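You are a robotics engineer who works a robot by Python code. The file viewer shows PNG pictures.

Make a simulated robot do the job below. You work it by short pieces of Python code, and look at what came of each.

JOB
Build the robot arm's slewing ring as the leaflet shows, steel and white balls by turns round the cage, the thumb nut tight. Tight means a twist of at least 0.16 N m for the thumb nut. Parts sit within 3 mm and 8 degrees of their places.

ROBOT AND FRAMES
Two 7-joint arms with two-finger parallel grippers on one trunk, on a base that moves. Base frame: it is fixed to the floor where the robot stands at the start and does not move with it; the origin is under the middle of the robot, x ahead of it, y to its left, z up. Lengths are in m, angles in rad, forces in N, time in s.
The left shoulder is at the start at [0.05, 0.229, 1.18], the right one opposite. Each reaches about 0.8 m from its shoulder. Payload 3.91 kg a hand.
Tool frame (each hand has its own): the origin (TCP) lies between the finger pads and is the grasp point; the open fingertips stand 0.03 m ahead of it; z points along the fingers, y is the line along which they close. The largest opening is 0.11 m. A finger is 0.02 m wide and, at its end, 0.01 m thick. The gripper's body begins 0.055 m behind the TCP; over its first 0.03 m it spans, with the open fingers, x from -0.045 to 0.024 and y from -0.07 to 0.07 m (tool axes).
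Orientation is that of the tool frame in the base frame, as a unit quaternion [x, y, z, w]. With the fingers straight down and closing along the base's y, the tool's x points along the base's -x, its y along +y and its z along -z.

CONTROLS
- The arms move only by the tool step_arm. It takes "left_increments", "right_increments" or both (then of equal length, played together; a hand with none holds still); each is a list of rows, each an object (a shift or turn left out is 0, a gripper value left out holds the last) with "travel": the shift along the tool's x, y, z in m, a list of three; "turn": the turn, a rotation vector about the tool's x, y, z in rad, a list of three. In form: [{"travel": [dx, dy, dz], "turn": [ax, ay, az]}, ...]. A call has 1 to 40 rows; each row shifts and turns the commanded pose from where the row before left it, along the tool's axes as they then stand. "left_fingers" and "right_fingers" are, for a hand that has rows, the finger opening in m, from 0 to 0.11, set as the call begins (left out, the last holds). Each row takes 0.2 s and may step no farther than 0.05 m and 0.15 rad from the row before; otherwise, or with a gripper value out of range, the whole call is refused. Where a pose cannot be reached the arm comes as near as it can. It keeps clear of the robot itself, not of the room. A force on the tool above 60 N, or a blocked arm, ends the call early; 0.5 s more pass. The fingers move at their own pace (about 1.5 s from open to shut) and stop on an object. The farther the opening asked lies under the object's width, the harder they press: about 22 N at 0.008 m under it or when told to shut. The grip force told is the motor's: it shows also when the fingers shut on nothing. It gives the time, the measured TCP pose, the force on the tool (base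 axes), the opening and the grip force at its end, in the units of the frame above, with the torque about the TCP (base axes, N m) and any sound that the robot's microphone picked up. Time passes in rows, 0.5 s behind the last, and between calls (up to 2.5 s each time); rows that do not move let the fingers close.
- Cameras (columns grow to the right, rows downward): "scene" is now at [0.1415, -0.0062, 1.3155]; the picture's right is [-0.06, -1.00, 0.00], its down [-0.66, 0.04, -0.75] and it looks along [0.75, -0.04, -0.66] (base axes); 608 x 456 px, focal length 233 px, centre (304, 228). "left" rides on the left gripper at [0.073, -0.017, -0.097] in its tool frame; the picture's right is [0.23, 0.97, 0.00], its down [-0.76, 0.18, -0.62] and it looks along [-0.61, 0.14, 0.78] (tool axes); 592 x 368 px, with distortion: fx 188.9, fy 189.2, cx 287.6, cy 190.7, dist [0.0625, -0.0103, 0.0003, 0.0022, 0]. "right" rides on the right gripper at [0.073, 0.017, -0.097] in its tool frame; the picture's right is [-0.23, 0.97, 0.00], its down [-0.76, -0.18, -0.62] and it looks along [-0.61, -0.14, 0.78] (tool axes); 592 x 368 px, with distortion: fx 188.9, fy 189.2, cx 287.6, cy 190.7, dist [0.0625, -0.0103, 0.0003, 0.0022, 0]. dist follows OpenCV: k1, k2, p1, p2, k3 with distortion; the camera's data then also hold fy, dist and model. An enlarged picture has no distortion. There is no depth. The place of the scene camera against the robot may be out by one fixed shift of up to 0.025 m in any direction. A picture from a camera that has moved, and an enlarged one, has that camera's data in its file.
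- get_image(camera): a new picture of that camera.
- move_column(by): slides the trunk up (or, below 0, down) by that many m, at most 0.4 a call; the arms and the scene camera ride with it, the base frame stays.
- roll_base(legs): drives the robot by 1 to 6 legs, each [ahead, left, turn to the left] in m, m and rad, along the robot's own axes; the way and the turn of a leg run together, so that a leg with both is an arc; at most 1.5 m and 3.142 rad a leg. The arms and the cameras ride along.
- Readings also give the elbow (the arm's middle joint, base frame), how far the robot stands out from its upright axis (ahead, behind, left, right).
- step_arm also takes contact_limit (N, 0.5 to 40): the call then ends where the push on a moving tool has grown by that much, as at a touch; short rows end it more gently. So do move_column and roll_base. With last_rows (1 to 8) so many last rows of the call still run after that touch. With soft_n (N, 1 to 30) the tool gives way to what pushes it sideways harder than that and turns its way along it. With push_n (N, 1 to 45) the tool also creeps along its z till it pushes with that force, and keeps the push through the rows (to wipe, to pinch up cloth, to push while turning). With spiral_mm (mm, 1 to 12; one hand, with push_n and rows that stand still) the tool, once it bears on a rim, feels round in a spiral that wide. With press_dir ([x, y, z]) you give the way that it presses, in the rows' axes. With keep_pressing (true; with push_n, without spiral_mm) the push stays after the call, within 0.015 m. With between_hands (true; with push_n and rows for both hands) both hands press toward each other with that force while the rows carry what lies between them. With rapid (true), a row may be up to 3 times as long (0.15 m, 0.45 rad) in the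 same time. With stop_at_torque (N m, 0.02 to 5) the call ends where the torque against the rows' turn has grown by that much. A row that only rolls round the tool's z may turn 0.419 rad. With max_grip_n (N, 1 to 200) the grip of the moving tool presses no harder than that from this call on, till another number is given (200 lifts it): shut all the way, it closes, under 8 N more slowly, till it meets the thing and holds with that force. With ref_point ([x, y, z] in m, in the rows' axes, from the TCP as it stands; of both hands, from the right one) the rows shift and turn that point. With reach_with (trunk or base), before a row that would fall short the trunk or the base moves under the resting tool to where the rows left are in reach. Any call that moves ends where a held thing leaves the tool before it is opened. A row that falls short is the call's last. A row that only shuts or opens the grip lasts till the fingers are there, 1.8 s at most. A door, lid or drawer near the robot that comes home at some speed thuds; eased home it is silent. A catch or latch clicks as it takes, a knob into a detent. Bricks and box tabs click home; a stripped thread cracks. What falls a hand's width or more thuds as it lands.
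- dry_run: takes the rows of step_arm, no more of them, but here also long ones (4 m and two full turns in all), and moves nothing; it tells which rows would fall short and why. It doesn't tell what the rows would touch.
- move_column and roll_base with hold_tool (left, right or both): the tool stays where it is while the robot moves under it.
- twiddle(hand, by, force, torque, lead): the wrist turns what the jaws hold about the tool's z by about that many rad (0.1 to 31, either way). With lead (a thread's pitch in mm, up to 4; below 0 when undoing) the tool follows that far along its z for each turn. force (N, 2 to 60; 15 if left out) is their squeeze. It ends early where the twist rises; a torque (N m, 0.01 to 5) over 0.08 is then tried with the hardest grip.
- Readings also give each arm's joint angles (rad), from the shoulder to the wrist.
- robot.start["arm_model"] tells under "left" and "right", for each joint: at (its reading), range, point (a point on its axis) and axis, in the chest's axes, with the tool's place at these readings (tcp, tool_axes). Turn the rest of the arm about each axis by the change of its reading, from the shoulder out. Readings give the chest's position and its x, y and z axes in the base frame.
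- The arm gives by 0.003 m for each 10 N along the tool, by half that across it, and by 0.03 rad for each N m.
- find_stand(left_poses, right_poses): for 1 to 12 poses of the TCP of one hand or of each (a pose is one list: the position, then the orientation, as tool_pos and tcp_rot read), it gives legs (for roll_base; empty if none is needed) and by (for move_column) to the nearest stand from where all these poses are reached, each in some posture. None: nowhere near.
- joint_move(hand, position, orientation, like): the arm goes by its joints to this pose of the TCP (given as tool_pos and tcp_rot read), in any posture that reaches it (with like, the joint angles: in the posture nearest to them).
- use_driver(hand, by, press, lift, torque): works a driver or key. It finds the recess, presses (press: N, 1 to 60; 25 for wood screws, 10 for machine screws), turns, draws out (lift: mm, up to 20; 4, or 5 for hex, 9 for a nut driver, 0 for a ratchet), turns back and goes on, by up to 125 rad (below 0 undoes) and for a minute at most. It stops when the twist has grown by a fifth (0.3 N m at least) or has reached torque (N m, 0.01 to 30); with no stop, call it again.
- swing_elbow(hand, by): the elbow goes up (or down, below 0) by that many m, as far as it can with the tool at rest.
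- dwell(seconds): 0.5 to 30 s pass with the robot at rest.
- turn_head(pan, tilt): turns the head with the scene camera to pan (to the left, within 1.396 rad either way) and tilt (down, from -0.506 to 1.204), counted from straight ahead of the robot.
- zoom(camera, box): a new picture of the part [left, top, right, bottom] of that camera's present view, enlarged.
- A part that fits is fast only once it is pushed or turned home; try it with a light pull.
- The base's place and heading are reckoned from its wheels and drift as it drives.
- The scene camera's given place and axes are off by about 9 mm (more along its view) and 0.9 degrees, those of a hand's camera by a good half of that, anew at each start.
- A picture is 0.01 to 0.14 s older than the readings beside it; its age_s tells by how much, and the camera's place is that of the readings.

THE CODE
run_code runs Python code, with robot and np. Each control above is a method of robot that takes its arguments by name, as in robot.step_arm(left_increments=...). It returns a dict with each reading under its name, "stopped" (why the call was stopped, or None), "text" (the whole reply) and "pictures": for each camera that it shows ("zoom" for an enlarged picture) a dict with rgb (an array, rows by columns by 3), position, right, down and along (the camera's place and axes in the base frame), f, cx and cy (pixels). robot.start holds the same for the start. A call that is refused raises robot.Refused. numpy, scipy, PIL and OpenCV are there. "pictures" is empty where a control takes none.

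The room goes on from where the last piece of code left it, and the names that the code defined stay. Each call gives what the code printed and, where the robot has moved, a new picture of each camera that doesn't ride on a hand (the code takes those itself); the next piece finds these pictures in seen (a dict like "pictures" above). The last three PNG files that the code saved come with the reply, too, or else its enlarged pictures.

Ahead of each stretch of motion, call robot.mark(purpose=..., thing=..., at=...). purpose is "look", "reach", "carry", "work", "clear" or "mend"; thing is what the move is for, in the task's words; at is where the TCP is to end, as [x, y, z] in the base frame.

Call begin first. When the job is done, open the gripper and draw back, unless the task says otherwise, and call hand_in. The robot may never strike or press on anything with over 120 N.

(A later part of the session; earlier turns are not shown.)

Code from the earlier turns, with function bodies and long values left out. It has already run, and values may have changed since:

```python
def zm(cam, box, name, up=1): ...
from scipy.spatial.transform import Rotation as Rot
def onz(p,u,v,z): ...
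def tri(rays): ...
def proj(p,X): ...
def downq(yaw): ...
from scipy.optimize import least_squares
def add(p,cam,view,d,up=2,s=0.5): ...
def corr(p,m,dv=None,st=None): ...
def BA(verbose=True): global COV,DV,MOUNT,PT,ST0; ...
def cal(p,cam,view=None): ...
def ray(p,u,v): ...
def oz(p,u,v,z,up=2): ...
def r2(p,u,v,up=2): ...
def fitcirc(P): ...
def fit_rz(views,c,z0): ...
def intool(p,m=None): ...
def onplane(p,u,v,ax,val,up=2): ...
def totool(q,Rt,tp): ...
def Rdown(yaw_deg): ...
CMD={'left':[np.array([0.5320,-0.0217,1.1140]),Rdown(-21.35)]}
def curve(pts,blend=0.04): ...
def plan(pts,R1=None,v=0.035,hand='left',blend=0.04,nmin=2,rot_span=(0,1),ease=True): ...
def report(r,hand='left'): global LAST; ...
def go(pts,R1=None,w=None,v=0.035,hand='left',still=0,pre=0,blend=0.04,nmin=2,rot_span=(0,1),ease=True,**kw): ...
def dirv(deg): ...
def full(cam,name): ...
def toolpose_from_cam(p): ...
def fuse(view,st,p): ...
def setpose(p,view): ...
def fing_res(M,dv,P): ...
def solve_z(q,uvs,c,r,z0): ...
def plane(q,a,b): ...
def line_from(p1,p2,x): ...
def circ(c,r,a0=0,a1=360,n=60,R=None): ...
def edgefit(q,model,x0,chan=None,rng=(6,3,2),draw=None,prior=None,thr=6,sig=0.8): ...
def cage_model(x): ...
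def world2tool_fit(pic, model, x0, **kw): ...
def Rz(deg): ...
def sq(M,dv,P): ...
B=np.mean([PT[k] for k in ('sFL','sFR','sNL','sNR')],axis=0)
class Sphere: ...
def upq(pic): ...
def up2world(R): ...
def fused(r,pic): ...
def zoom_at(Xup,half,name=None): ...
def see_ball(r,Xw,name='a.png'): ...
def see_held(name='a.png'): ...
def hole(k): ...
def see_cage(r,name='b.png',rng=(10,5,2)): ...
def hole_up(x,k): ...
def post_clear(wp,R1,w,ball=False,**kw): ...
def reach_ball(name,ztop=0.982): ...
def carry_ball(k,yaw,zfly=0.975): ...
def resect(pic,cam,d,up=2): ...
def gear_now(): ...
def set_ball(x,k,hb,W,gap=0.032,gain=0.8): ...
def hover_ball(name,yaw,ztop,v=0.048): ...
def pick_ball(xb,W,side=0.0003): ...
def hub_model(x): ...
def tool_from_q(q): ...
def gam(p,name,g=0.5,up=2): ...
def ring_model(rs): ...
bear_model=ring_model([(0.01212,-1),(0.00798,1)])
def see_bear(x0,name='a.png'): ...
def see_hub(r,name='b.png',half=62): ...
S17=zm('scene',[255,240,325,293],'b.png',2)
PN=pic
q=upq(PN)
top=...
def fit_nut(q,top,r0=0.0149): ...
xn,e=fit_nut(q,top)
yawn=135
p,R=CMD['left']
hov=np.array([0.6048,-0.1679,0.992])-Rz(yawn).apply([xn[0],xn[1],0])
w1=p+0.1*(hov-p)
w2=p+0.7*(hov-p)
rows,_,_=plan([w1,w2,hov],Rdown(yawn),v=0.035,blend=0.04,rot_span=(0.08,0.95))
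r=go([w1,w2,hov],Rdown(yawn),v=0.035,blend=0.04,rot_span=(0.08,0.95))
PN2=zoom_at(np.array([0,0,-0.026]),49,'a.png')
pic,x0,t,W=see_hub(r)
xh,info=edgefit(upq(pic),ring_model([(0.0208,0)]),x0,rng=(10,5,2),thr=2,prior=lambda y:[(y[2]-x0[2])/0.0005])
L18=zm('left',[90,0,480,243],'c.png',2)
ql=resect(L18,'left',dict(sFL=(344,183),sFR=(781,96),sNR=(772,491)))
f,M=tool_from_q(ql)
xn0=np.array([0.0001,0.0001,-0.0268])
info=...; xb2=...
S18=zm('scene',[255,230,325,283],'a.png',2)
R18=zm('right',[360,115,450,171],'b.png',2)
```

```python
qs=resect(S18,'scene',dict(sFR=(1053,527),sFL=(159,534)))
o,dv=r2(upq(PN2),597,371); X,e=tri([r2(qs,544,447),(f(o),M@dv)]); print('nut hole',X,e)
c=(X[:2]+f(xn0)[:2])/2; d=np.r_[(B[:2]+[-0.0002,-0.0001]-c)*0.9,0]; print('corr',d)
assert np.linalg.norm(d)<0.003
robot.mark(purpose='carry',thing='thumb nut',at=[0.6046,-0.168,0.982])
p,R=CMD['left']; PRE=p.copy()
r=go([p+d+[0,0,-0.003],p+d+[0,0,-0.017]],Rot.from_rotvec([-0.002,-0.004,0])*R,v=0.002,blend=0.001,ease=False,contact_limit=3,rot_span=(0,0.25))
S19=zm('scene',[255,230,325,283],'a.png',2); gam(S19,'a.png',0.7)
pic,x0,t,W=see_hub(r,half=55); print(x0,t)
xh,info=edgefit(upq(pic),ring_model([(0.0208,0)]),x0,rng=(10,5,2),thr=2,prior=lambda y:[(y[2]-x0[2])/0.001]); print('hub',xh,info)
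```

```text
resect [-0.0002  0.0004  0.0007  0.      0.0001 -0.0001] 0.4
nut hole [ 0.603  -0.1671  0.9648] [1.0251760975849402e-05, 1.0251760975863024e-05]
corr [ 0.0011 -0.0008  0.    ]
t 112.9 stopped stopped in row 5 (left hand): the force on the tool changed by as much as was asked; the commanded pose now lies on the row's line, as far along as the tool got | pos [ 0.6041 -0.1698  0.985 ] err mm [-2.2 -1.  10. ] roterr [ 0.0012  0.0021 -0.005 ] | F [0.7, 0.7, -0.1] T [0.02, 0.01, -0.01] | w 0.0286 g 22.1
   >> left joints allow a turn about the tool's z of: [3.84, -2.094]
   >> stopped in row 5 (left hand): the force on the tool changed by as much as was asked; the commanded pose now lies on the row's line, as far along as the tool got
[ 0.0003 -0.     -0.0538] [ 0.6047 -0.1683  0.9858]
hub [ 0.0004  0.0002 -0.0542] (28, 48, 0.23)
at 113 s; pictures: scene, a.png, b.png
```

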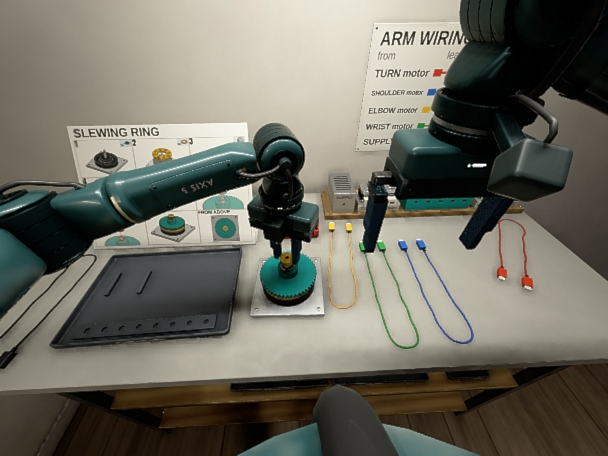

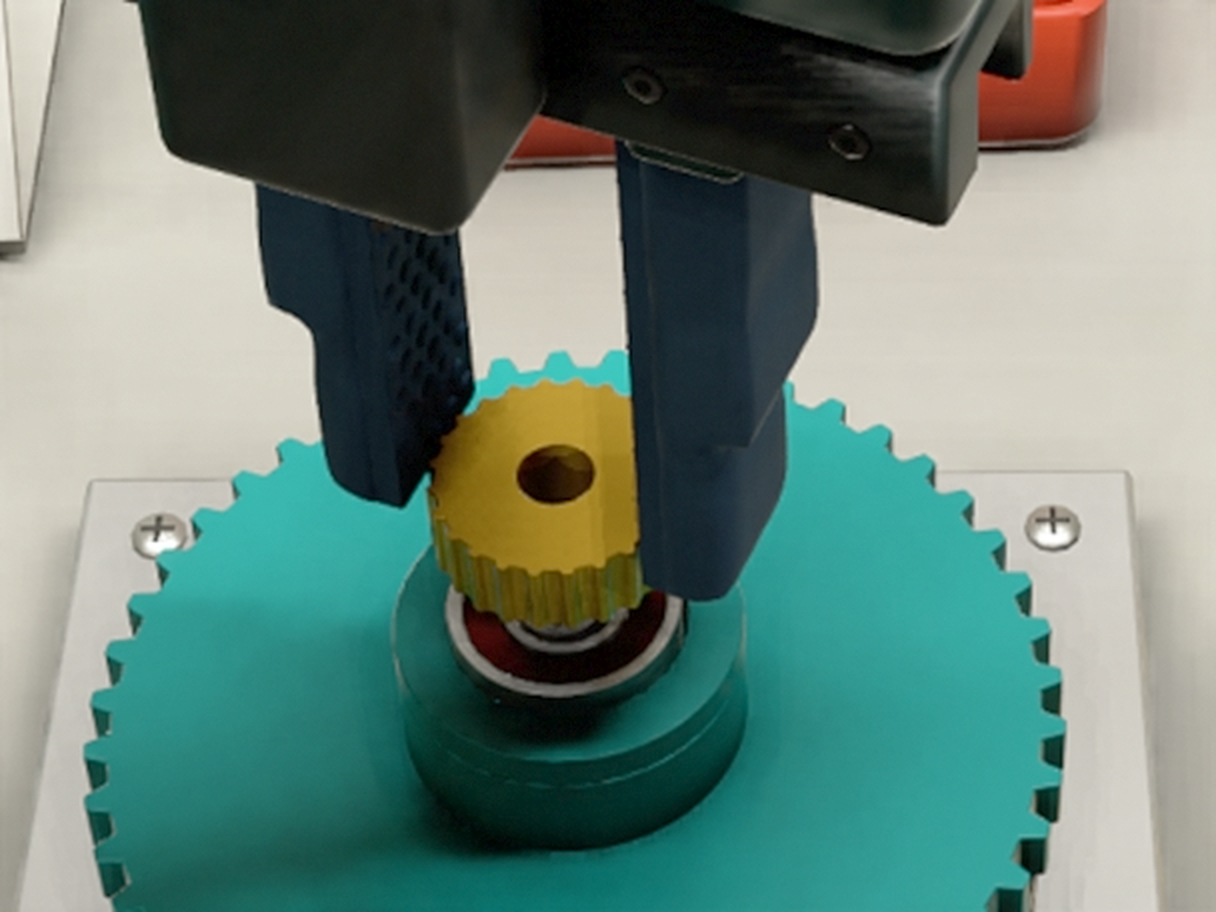

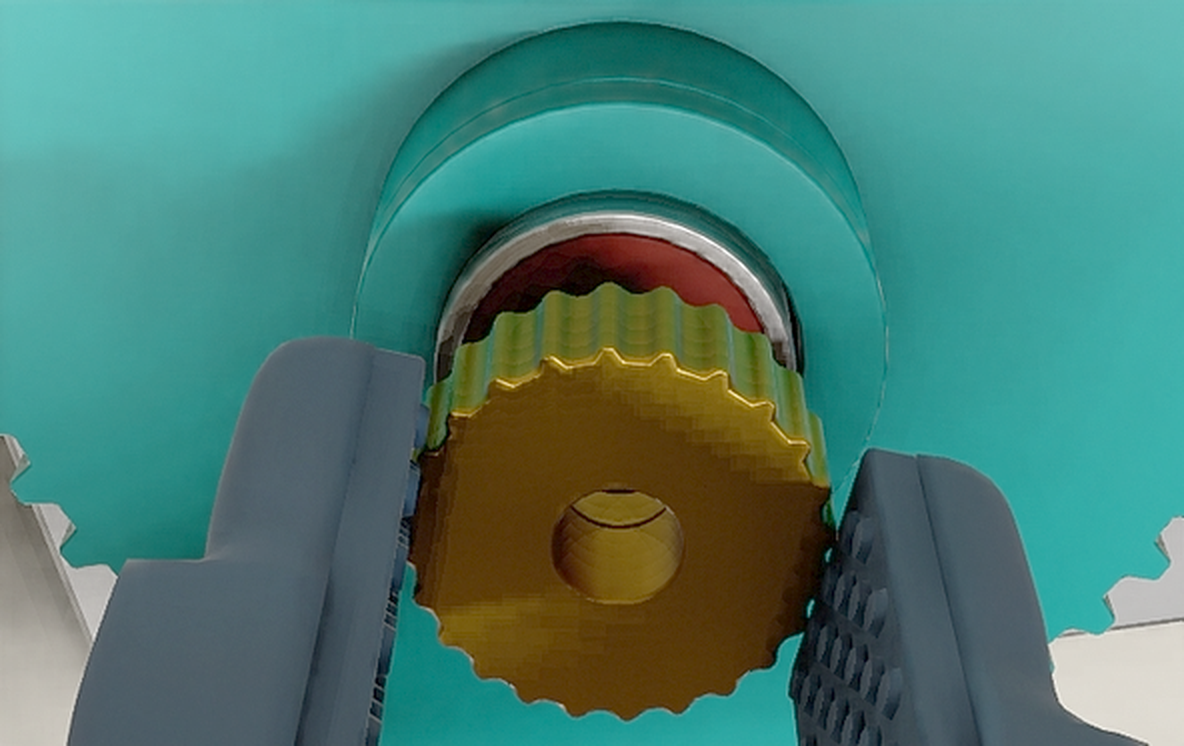

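```python
def nut_place(Spic,uv_s,scr,Hpic,uv_h,r):
    qs=resect(Spic,'scene',scr)
    t,R=fused(r,Hpic); W=up2world(R); o,dv=r2(upq(Hpic),*uv_h)
    X,e=tri([r2(qs,*uv_s),(t+W.apply(o),W.apply(dv))]); print('nut hole',X,e)
    for z in (X[2]-0.0005,X[2],X[2]+0.0005): print('  scene only',oz(qs,*uv_s,z))
    return X
X=nut_place(S19,(556,474),dict(sFR=(1053,527),sFL=(159,534)),pic,(618,546),r)
print('tip in scene',oz(resect(S17,'scene',dict(sFR=(1053,348),sFL=(158,355))),555,374,0.9438))
print(r['left_tcp_rot'],up2world(Rot.from_quat(r['left_tcp_rot'])).apply([0,0,1]))
```

```text
resect [-0.0002  0.0004  0.0006 -0.      0.0001 -0.0002] 0.3
nut hole [ 0.6044 -0.1683  0.9581] [0.00032157955886647676, 0.00032157955886643187]
  scene only [ 0.6046 -0.1687  0.9576]
  scene only [ 0.6042 -0.1686  0.9581]
  scene only [ 0.6038 -0.1685  0.9586]
resect [-0.0002  0.0005  0.0007 -0.0001  0.0001 -0.    ] 0.3
tip in scene [ 0.6046 -0.1679  0.9438]
[0.923, -0.385, 0.001, 0.0] [-0.0018  0.0008  1.    ]
at 113 s; pictures: none, as the robot has not moved
```

```python
def sync(r):
    CMD['left']=[np.array(r['left_tool_pos']),Rot.from_quat(r['left_tcp_rot'])]
sync(r)
robot.mark(purpose='work',thing='thumb nut',at=[0.6046,-0.168,0.976])
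angs=[0.05,0.1,0.18]+[0.25]*12+[0.15,0.07]
r=robot.step_arm(left_increments=[dict(travel=[0,0,0],turn=[0,0,a]) for a in angs],push_n=4,stop_at_torque=0.15)
CMD['left'][1]=CMD['left'][1]*Rot.from_rotvec([0,0,sum(angs)]); report(r); print(r['left_joint angles'])
S20=zm('scene',[255,230,325,283],'a.png',2); gam(S20,'a.png',0.7)
pic,x0,t,W=see_hub(r,half=55); print(x0,t)
xh,info=edgefit(upq(pic),ring_model([(0.0208,0)]),x0,rng=(10,5,2),thr=2,prior=lambda y:[(y[2]-x0[2])/0.001]); print('hub',xh,info)
```

```text
t 116.7 stopped None | pos [ 0.6057 -0.1683  0.9812] err mm [ 1.6  1.5 -3.8] roterr [0.0063 0.0029 0.005 ] | F [-1.2, 4.6, 2.1] T [0.07, 0.04, 0.03] | w 0.0286 g 22.1
   >> left joints allow a turn about the tool's z of: [0.349, -5.76]
[1.478, 0.361, -1.494, 1.684, -1.655, 1.63, -2.642]
[-0.0004 -0.0002 -0.0498] [ 0.6049 -0.1686  0.9818]
hub [ 0.0008 -0.0004 -0.0495] (24, 48, 0.29)
at 117 s; pictures: scene, a.png, b.png
```

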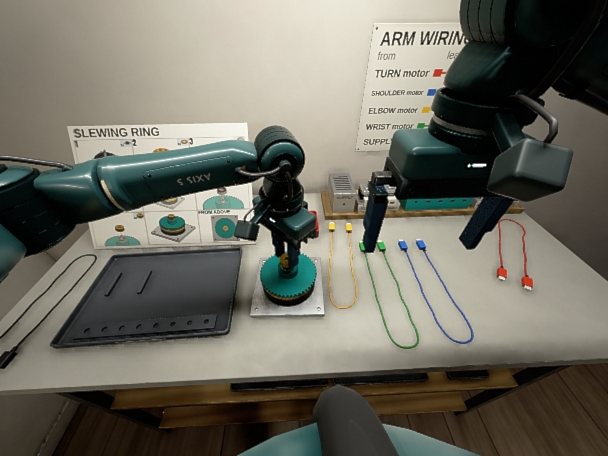

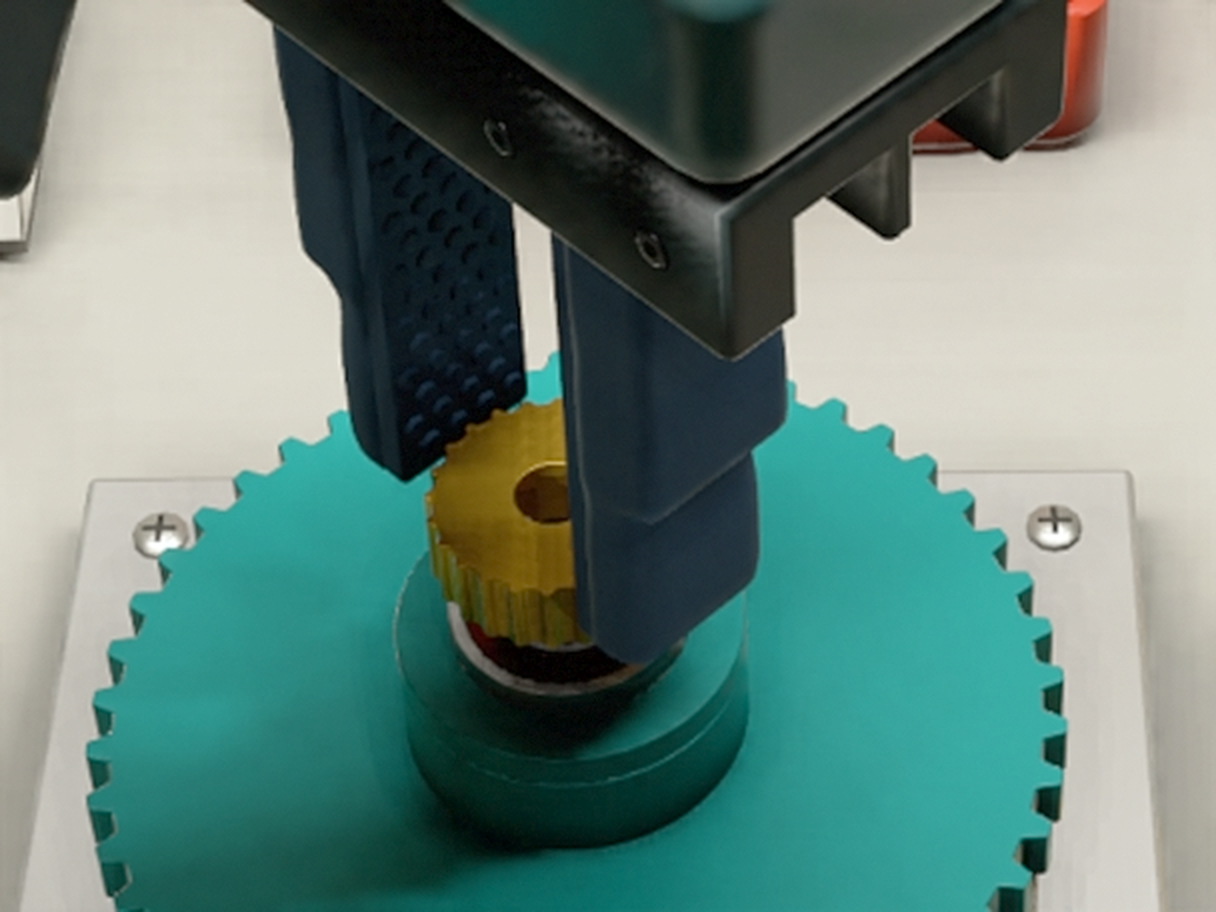

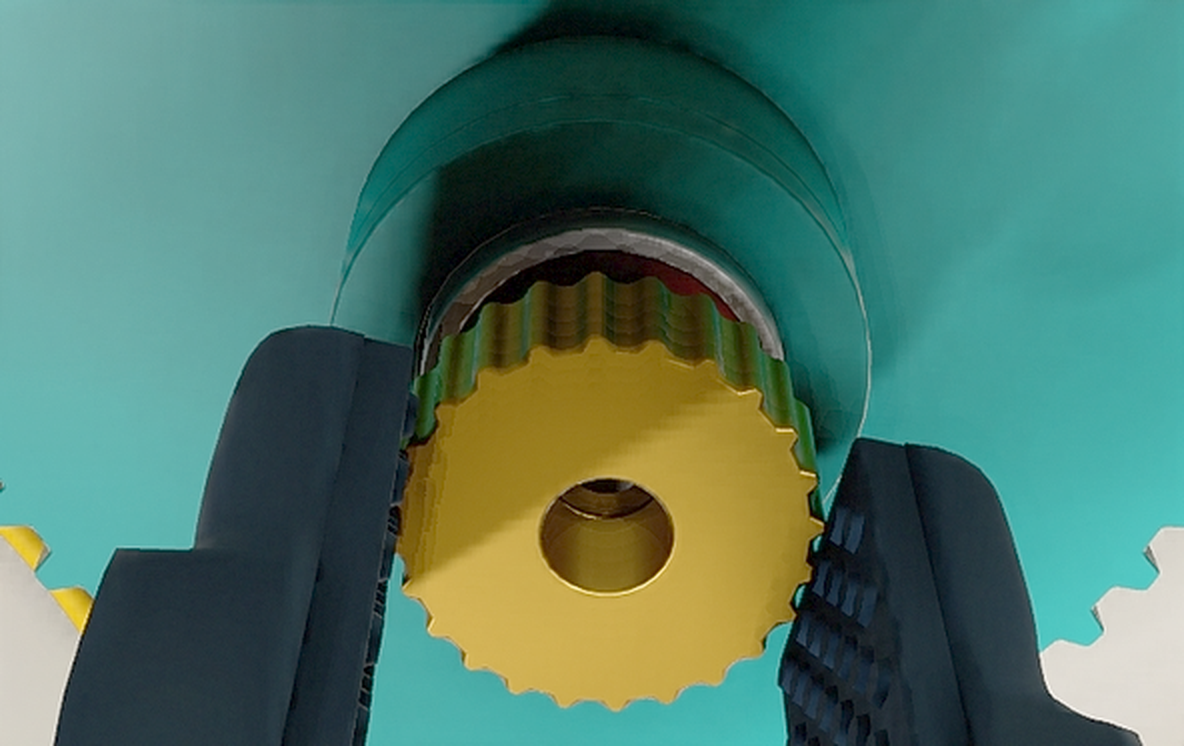

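```python
sync(r); p,R=CMD['left']
sh=R.inv().apply([-0.0003,0.0007,-0.0045])
rows=[dict(travel=[0,0,0],turn=[0,0,0]),dict(travel=list(map(float,sh/2)),turn=[0,0,0.0]),dict(travel=list(map(float,sh/2)),turn=[0,0,-0.14])]+[dict(travel=[0,0,0],turn=[0,0,-a]) for a in [0.3,0.4,0.4,0.4,0.4,0.4,0.3,0.15]]
r=robot.step_arm(left_increments=rows,left_fingers=0.038)
CMD['left']=[p+R.apply(sh),R*Rot.from_rotvec([0,0,sum(x['turn'][2] for x in rows)])]; report(r); print(r['left_joint angles'])
S21=zm('scene',[255,230,325,283],'a.png',2); gam(S21,'a.png',0.7)
pic,x0,t,W=see_hub(r,half=55); print(x0,t)
xh,info=edgefit(upq(pic),ring_model([(0.0208,0)]),x0,rng=(10,5,2),thr=2,prior=lambda y:[(y[2]-x0[2])/0.001]); print('hub',xh,info)
```

```text
t 119.9 stopped None | pos [ 0.6047 -0.1687  0.9759] err mm [-0.7 -1.1 -0.8] roterr [-0.0054 -0.0039  0.0034] | F [0.3, 0.4, -0.4] T [-0.04, -0.01, 0.03] | w 0.0384 g 0.0
   >> left joints allow a turn about the tool's z of: [3.142, -2.793]
[1.386, 0.356, -1.4, 1.689, -1.733, 1.695, 0.241]
[ 0.     -0.0002 -0.0442] [ 0.6043 -0.1681  0.9762]
hub [-0.0004 -0.0004 -0.0438] (33, 48, 0.26)
at 120 s; pictures: scene, a.png, b.png
```

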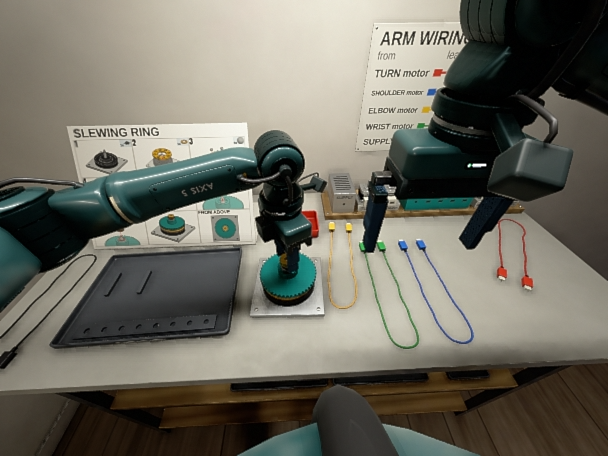

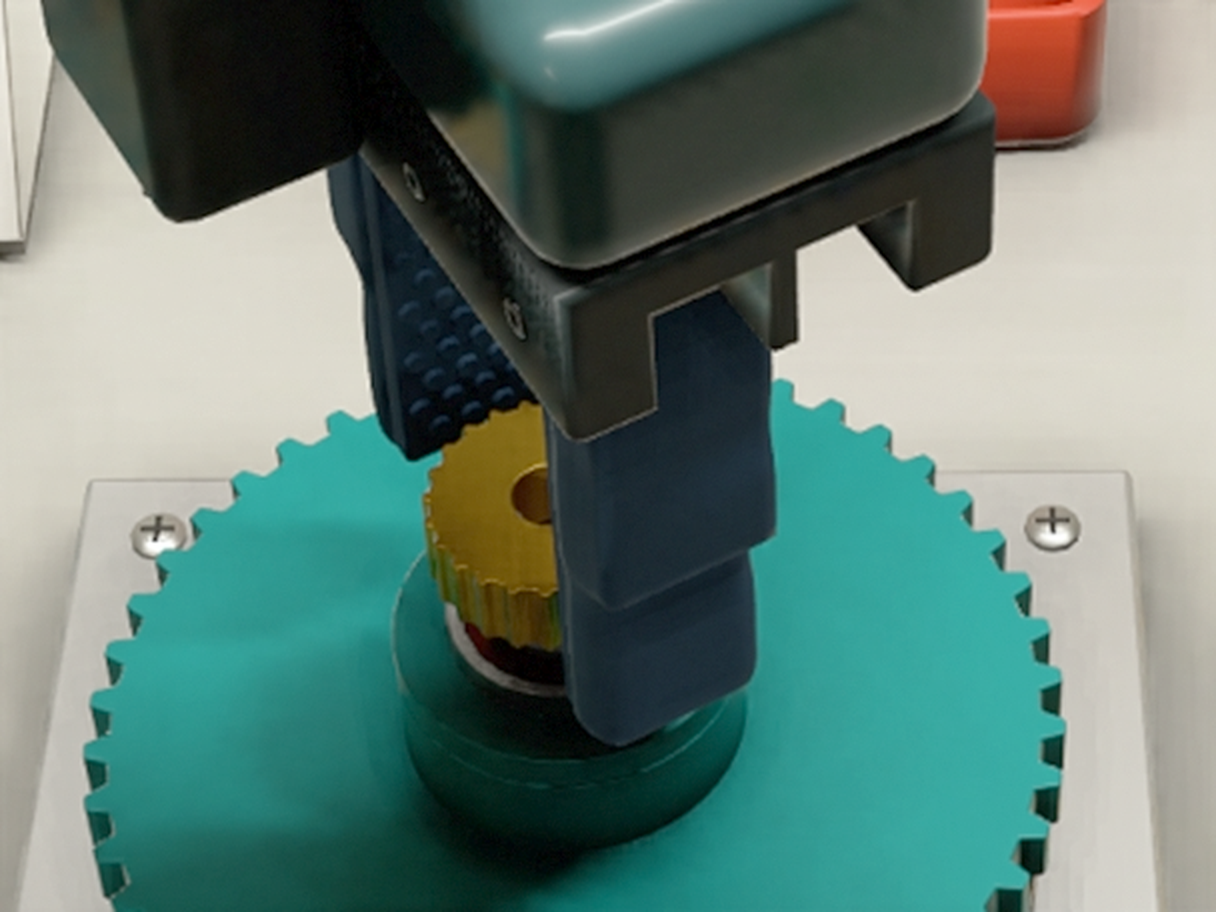

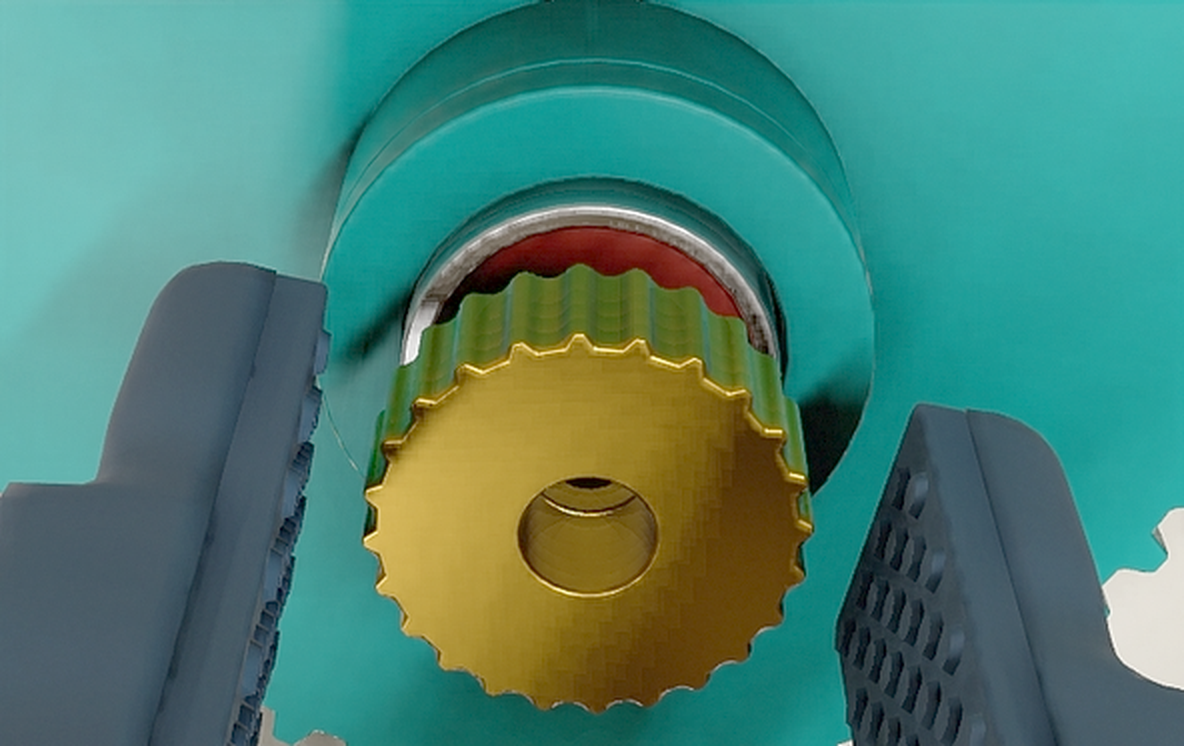

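```python
top=[(579,334),(641,339),(698,359),(747,391),(783,434),(806,483),(813,532),(803,582),(783,626),(748,661),(704,689),(652,707),(597,714),(541,710),(488,694),(442,669),(404,634),(378,591),(365,541),(366,490),(385,442),(417,401),(463,366),(517,343)]
xn,e=fit_nut(upq(pic),top,0.01485); print(xn,e,'above hub',xn[2]-xh[2])
assert np.linalg.norm(xn[:2])<0.002
r=robot.twiddle(hand='left',by=31,force=15,torque=0.24,lead=1.25)
sync(r); report(r); print(r['left_joint angles'])
S22=zm('scene',[255,230,325,283],'a.png',2); gam(S22,'a.png',0.7)
pic,x0,t,W=see_hub(r,half=55); print(x0,t)
xh,info=edgefit(upq(pic),ring_model([(0.0208,0)]),x0,rng=(10,5,2),thr=2,prior=lambda y:[(y[2]-x0[2])/0.001]); print('hub',xh,info)
```

```text
[ 0.0008 -0.0004 -0.0218 -0.012  -0.0101] 1.0001110138649378 above hub 0.022001526561063512
t 179.2 stopped None | pos [ 0.6058 -0.168   0.9723] err mm [0. 0. 0.] roterr [0. 0. 0.] | F [1.0, -0.3, 0.9] T [-0.01, 0.01, 0.01] | w 0.0457 g 0.2
   >> fingers rolled: 18.5
   >> strokes: 7
[1.475, 0.374, -1.517, 1.691, -1.656, 1.592, -2.548]
[-0.0001 -0.0004 -0.0405] [ 0.6052 -0.1676  0.9725]
hub [ 0.0003 -0.0006 -0.0407] (28, 48, 0.33)
at 179 s; pictures: scene, a.png, b.png
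```

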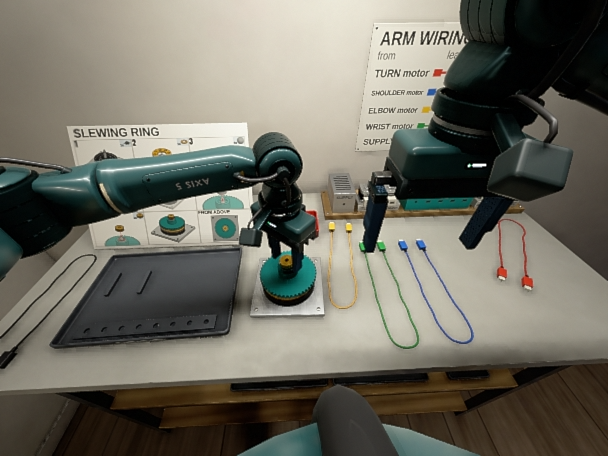

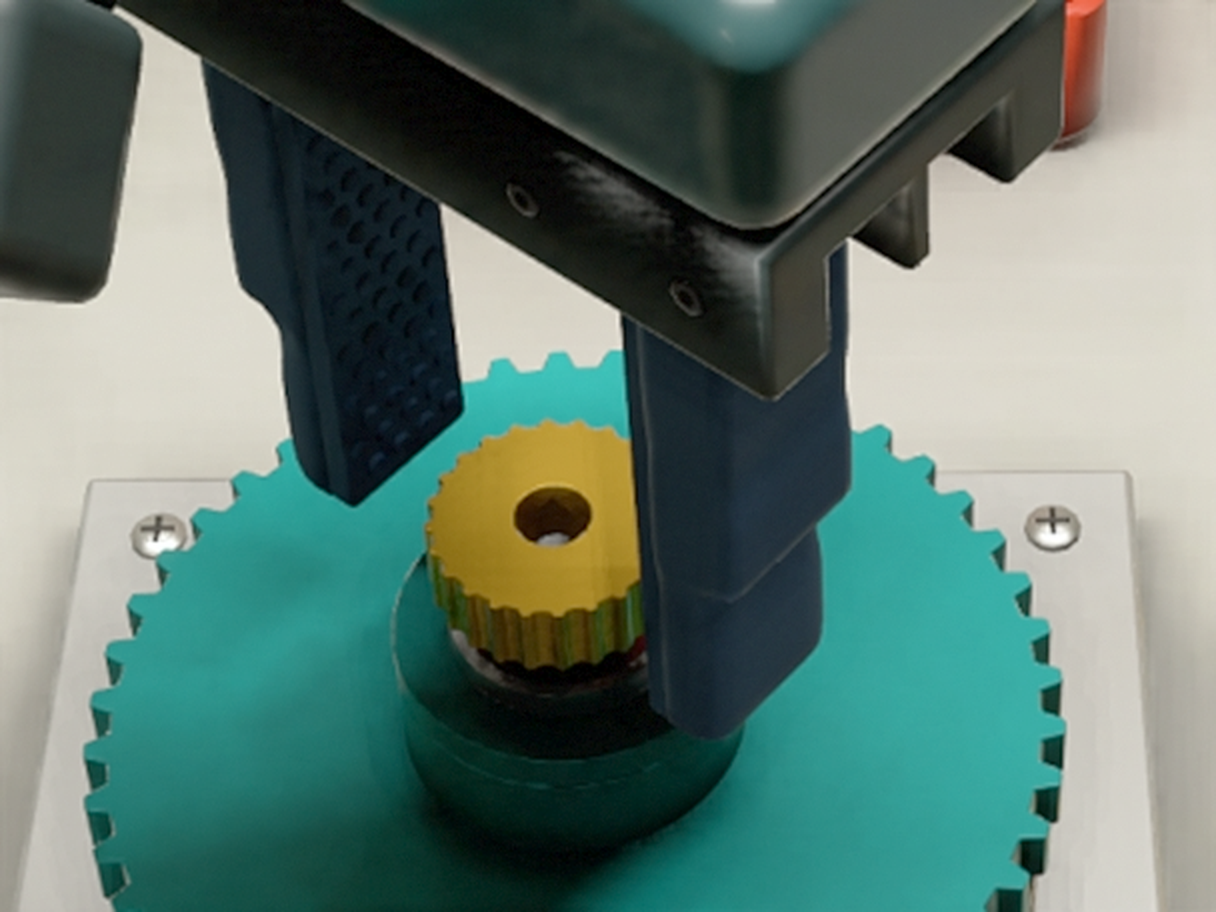

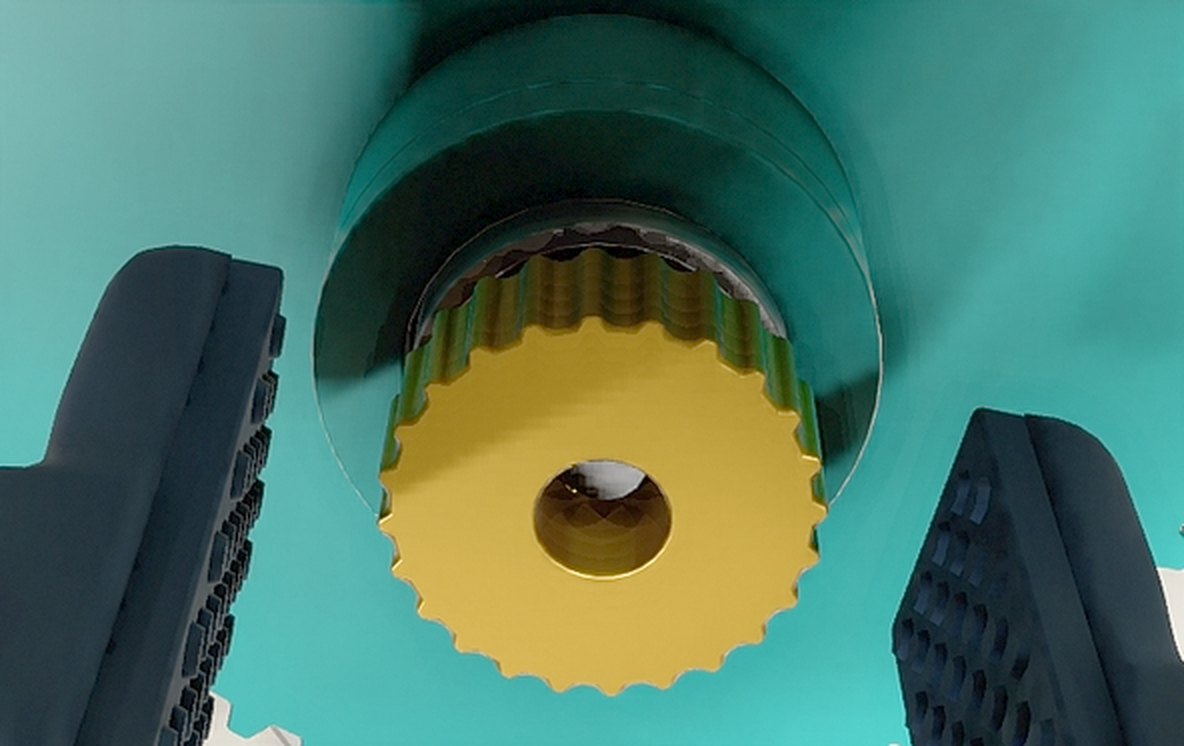

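```python
print(r['text']); print({k:v for k,v in r.items() if k not in ('text','pictures') and not k.startswith(('left_','right_'))})
top=[(593,316),(655,321),(711,340),(759,372),(797,414),(819,462),(827,512),(819,561),(797,605),(763,642),(719,670),(667,688),(612,696),(557,692),(504,677),(458,651),(419,617),(392,573),(379,525),(380,475),(397,426),(428,383),(475,348),(531,325)]
xn,e=fit_nut(upq(pic),top,0.01485); print(xn,e,'above hub',xn[2]-xh[2])
qs=resect(S22,'scene',dict(sFR=(1053,527),sFL=(159,534)))
def z_on_axis(qs,u,v):
    o,d=r2(qs,u,v); s=((B[:2]-o[:2])@d[:2])/(d[:2]@d[:2]); return (o+s*d)
print('now',z_on_axis(qs,552,516),'before',z_on_axis(qs,550,495))
```

```text
time: 179.2
left_tool_pos: [0.6058, -0.168, 0.9723]
left_tcp_rot: [0.52, 0.854, -0.004, 0.001]
left_ft_force: [1.0, -0.3, 0.9]
left_mean force: [-0.1, 0.1, -0.11]
left_wrist_torque: [-0.01, 0.01, 0.01]
left_grip_width: 0.0457
left_grip_force: 0.2
left_joint angles: [1.475, 0.374, -1.517, 1.691, -1.656, 1.592, -2.548]
left_elbow: [0.6221, 0.1343, 1.1559]
right_tool_pos: [0.4381, -0.284, 1.1335]
right_tcp_rot: [0.187, 0.982, 0.0, 0.0]
right_ft_force: [0.3, 0.1, 0.3]
right_mean force: [-0.19, -0.03, -0.12]
right_wrist_torque: [0.0, 0.02, -0.02]
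right_grip_width: 0.1098
right_grip_force: 0.1
right_joint angles: [1.656, 0.684, -1.147, 2.154, -1.236, 1.925, -1.599]
right_elbow: [0.3115, -0.5323, 1.2123]
trunk travel left (down, up): [-0.403, 0.1]
robot x, y, heading: [0.1816, -0.0421, -0.37]
stands out: [0.495, 0.295, 0.379, 0.479]
chest position: [0.182, -0.041, 1.1833]
chest axes: [[0.9307, -0.3659, 0.0], [0.3659, 0.9307, 0.0], [0.0, 0.0, 1.0]]
head pan, tilt: [-0.056, 0.723]
fingers rolled: 18.5
strokes: 7
{'stopped': None, 'time': 179.2, 'trunk travel left (down, up)': [-0.403, 0.1], 'robot x, y, heading': [0.1816, -0.0421, -0.37], 'stands out': [0.495, 0.295, 0.379, 0.479], 'chest position': [0.182, -0.041, 1.1833], 'chest axes': [[0.9307, -0.3659, 0.0], [0.3659, 0.9307, 0.0], [0.0, 0.0, 1.0]], 'head pan, tilt': [-0.056, 0.723], 'fingers rolled': 18.5, 'strokes': 7}
[ 0.     -0.0003 -0.0223 -0.0031 -0.0114] 0.8309952581471043 above hub 0.01841251244999253
resect [-0.0002  0.0005  0.0007 -0.      0.0001 -0.0002] 0.3
now [ 0.6046 -0.1678  0.9507] before [ 0.6046 -0.1678  0.9544]
at 179 s; pictures: none, as the robot has not moved
```

```python
r=robot.twiddle(hand='left',by=14,force=15,torque=0.24,lead=1.25)
sync(r); report(r); print(r['left_joint angles'])
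S23=zm('scene',[255,230,325,283],'a.png',2); gam(S23,'a.png',0.7)
pic,x0,t,W=see_hub(r,half=55); print(x0,t)
xh,info=edgefit(upq(pic),ring_model([(0.0208,0)]),x0,rng=(10,5,2),thr=2,prior=lambda y:[(y[2]-x0[2])/0.001]); print('hub',xh,info)
```

```text
t 209.3 stopped the twist at the wrist rose to the torque asked for | pos [ 0.6062 -0.1676  0.9737] err mm [0. 0. 0.] roterr [0. 0. 0.] | F [0.2, 0.5, 0.3] T [0.04, -0.03, 0.0] | w 0.0459 g 0.1
   >> fingers rolled: 3.194
   >> strokes: 4
   >> stopped: the twist at the wrist rose to the torque asked for
[1.396, 0.363, -1.422, 1.689, -1.721, 1.667, 0.328]
[-0.      0.0008 -0.0411] [ 0.6055 -0.1675  0.9731]
hub [-0.0003  0.0002 -0.0409] (32, 48, 0.27)
at 209 s; pictures: scene, a.png, b.png
```

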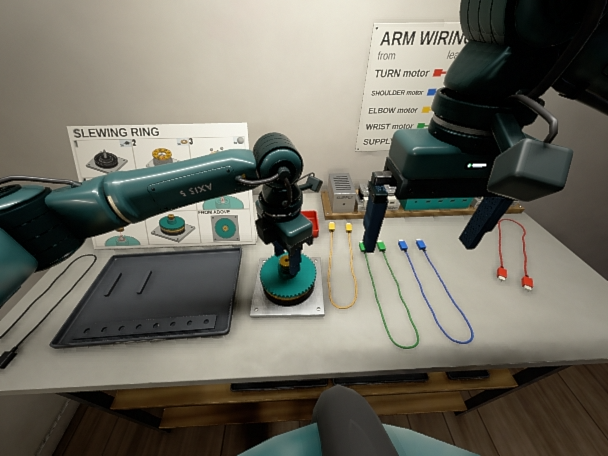

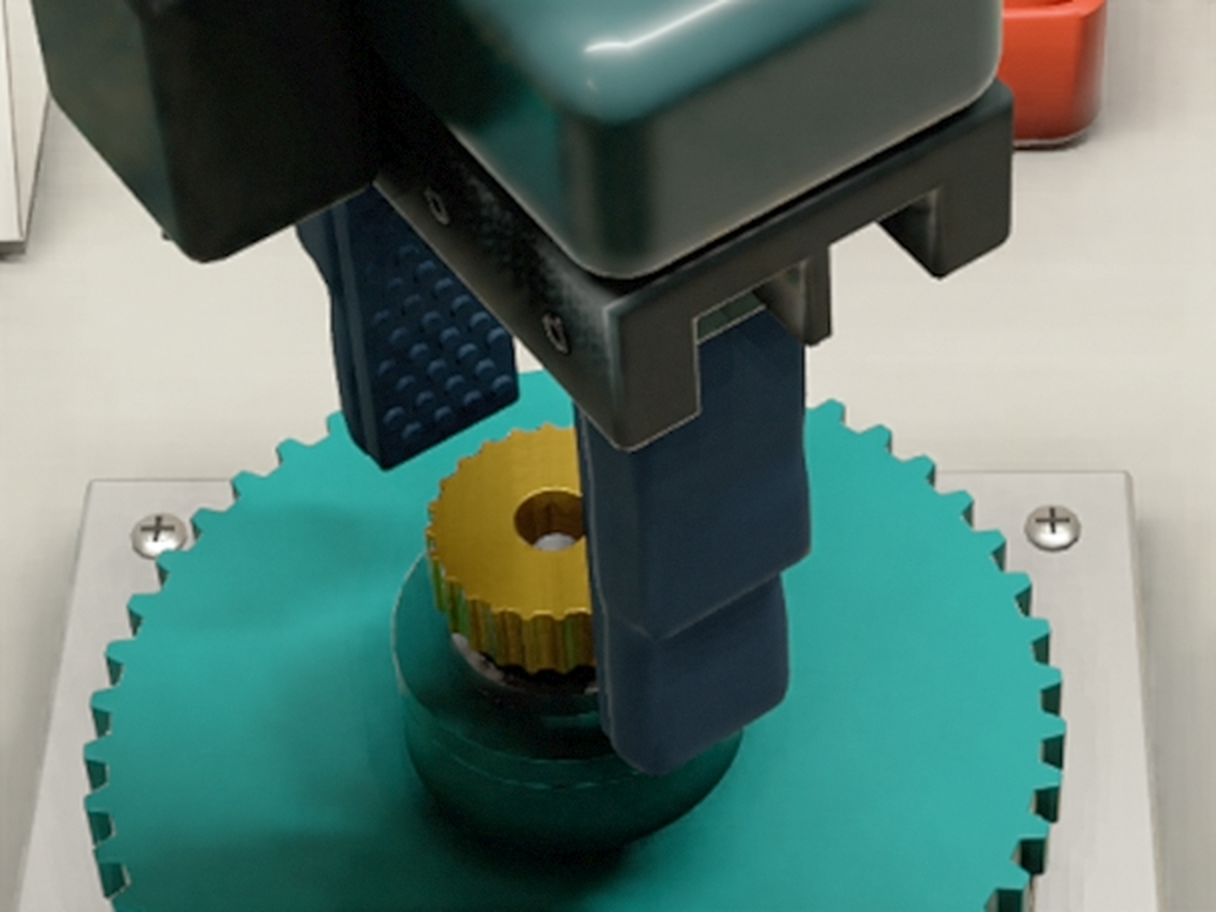

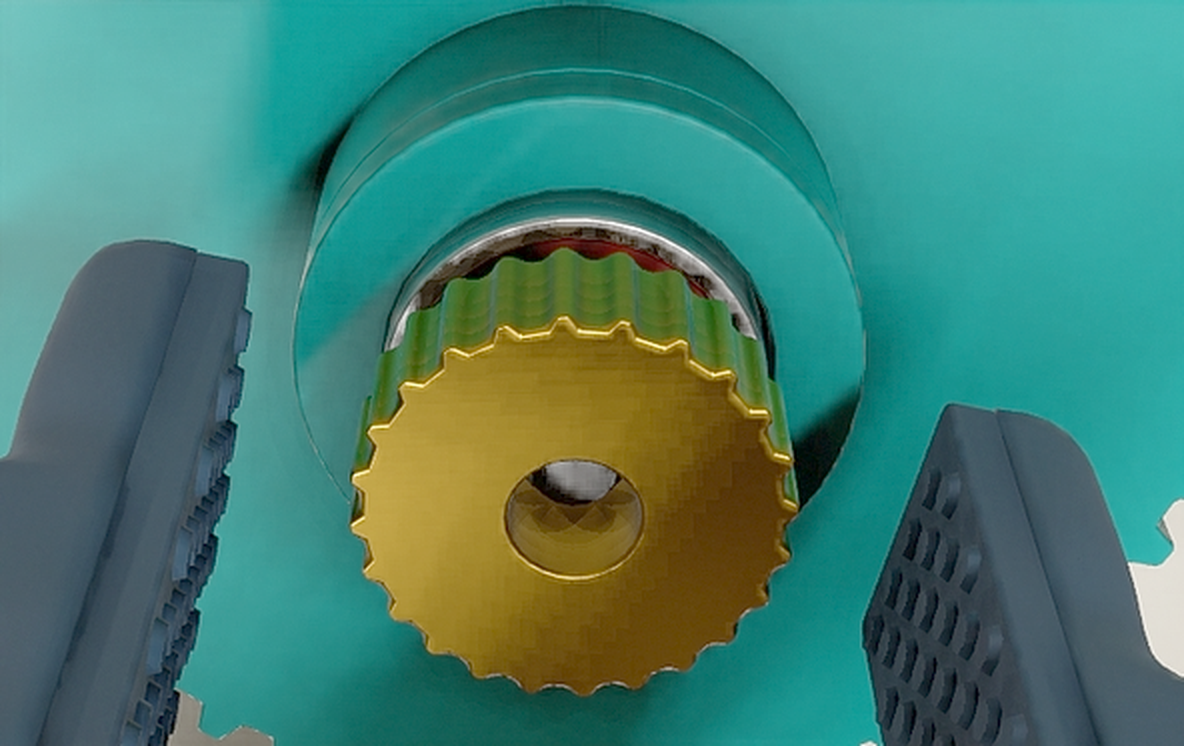

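```python
p,R=CMD['left']; end=np.array([0.585,-0.04,1.09])
robot.mark(purpose='clear',thing='thumb nut',at=list(end))
r=go([p+[0,0,0.06],end],v=0.04,blend=0.04)
SF=zm('scene',[240,240,341,321],'a.png',2)
RF=zm('right',[320,72,490,178],'b.png',2)
qs=cal(SF,'scene')
_=full('scene','c.png')
```

```text
t 211.2 stopped None | pos [ 0.5841 -0.0398  1.0889] err mm [-0.9  0.2 -1.1] roterr [-0.0028 -0.0003  0.    ] | F [0.5, -0.1, -0.1] T [-0.01, 0.01, -0.02] | w 0.0459 g 0.1
   >> left joints allow a turn about the tool's z of: [3.316, -2.618]
at 211 s; pictures: scene, a.png, b.png, c.png
```

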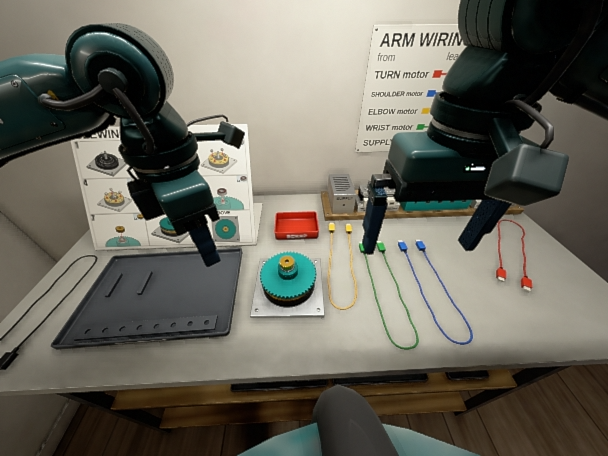

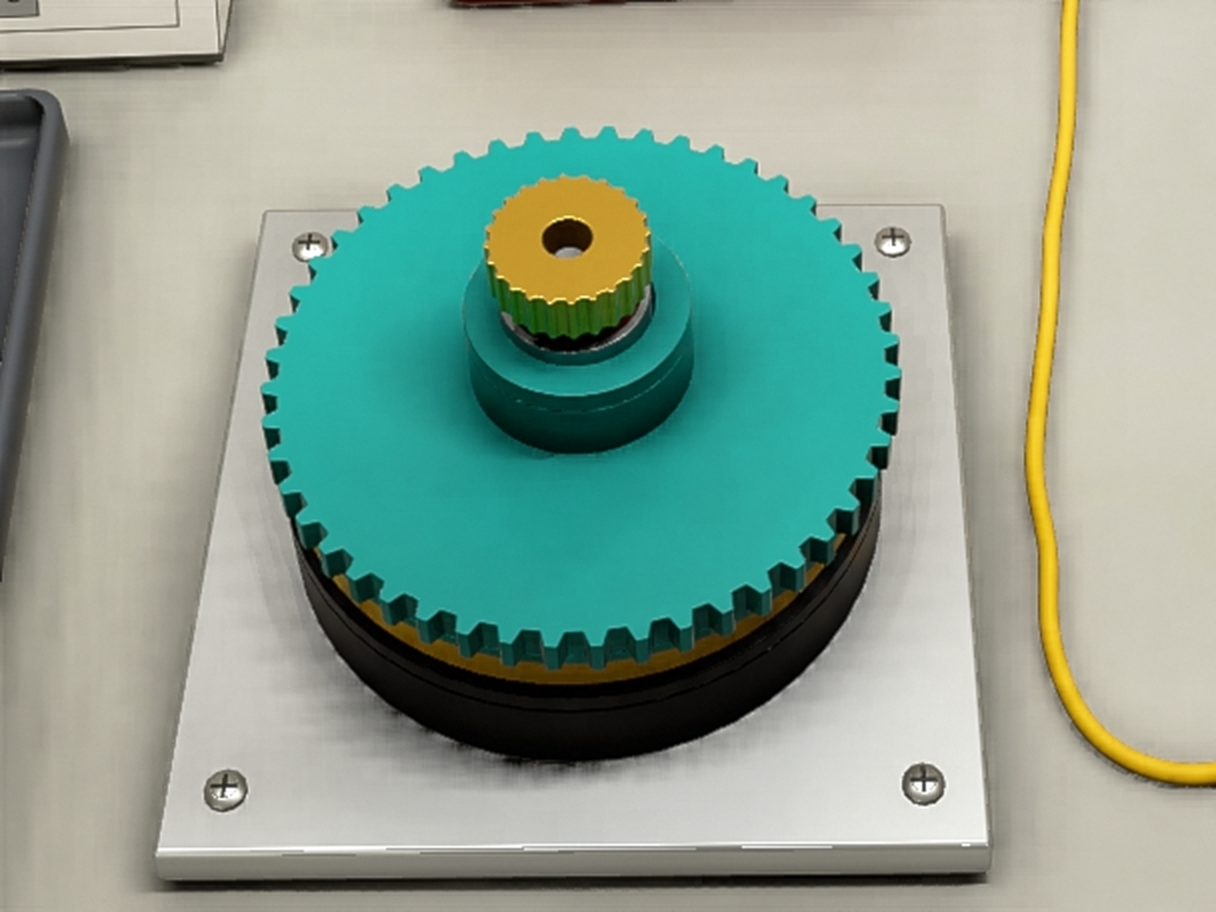

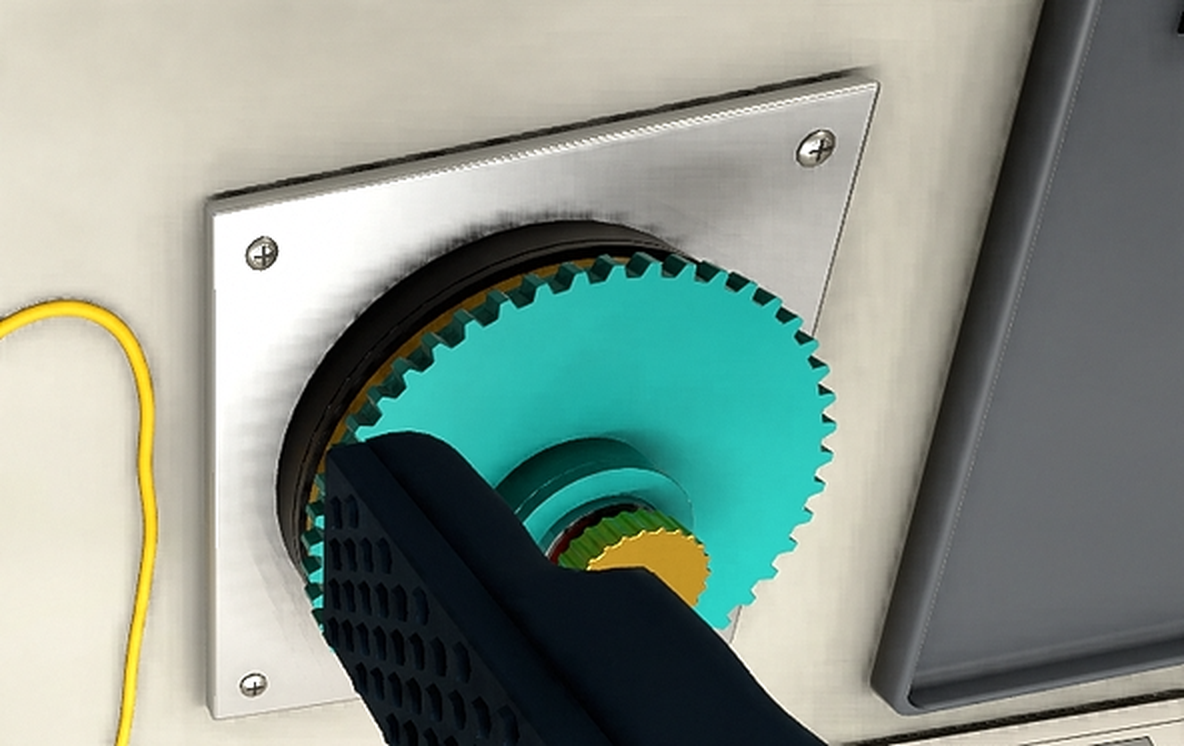

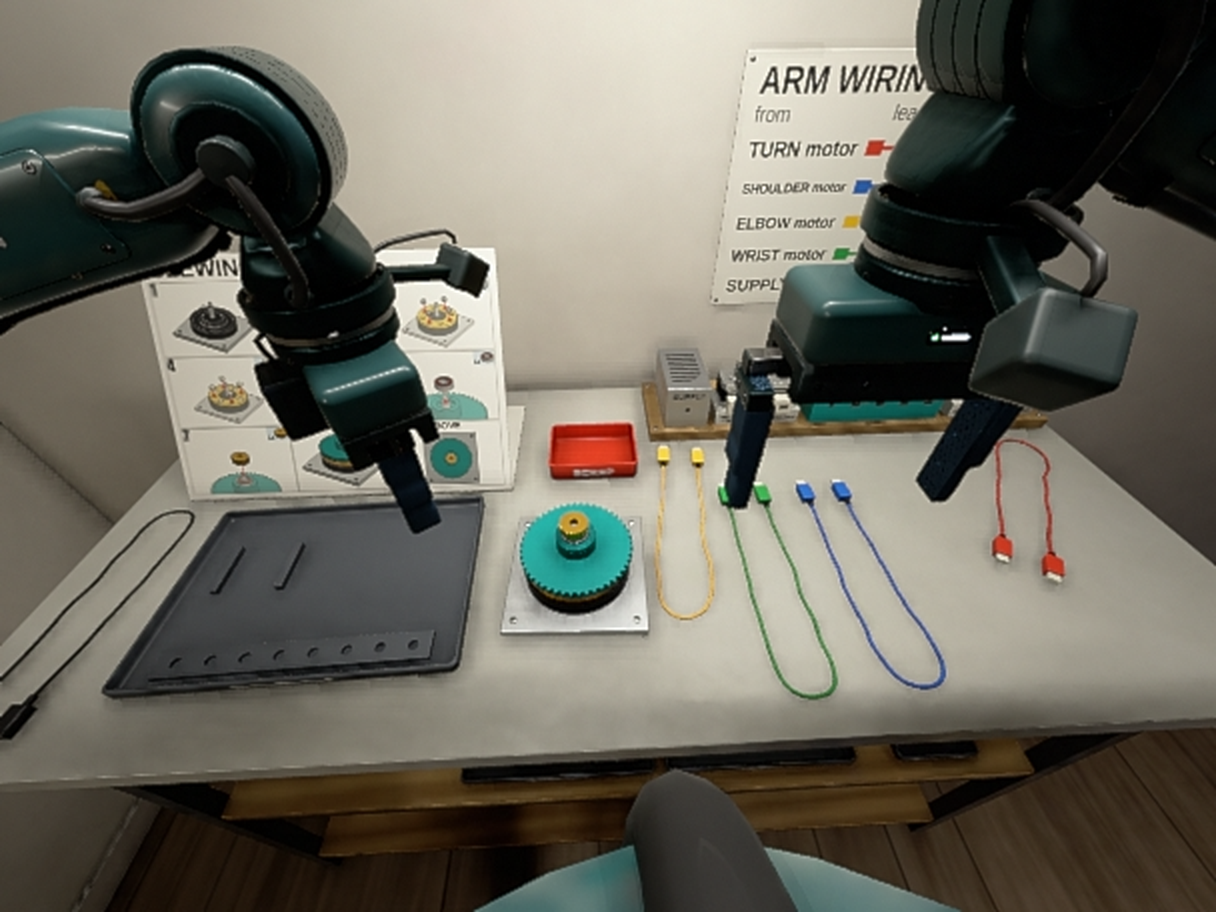

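Request:
hand_in()

```text
Handed in.
```

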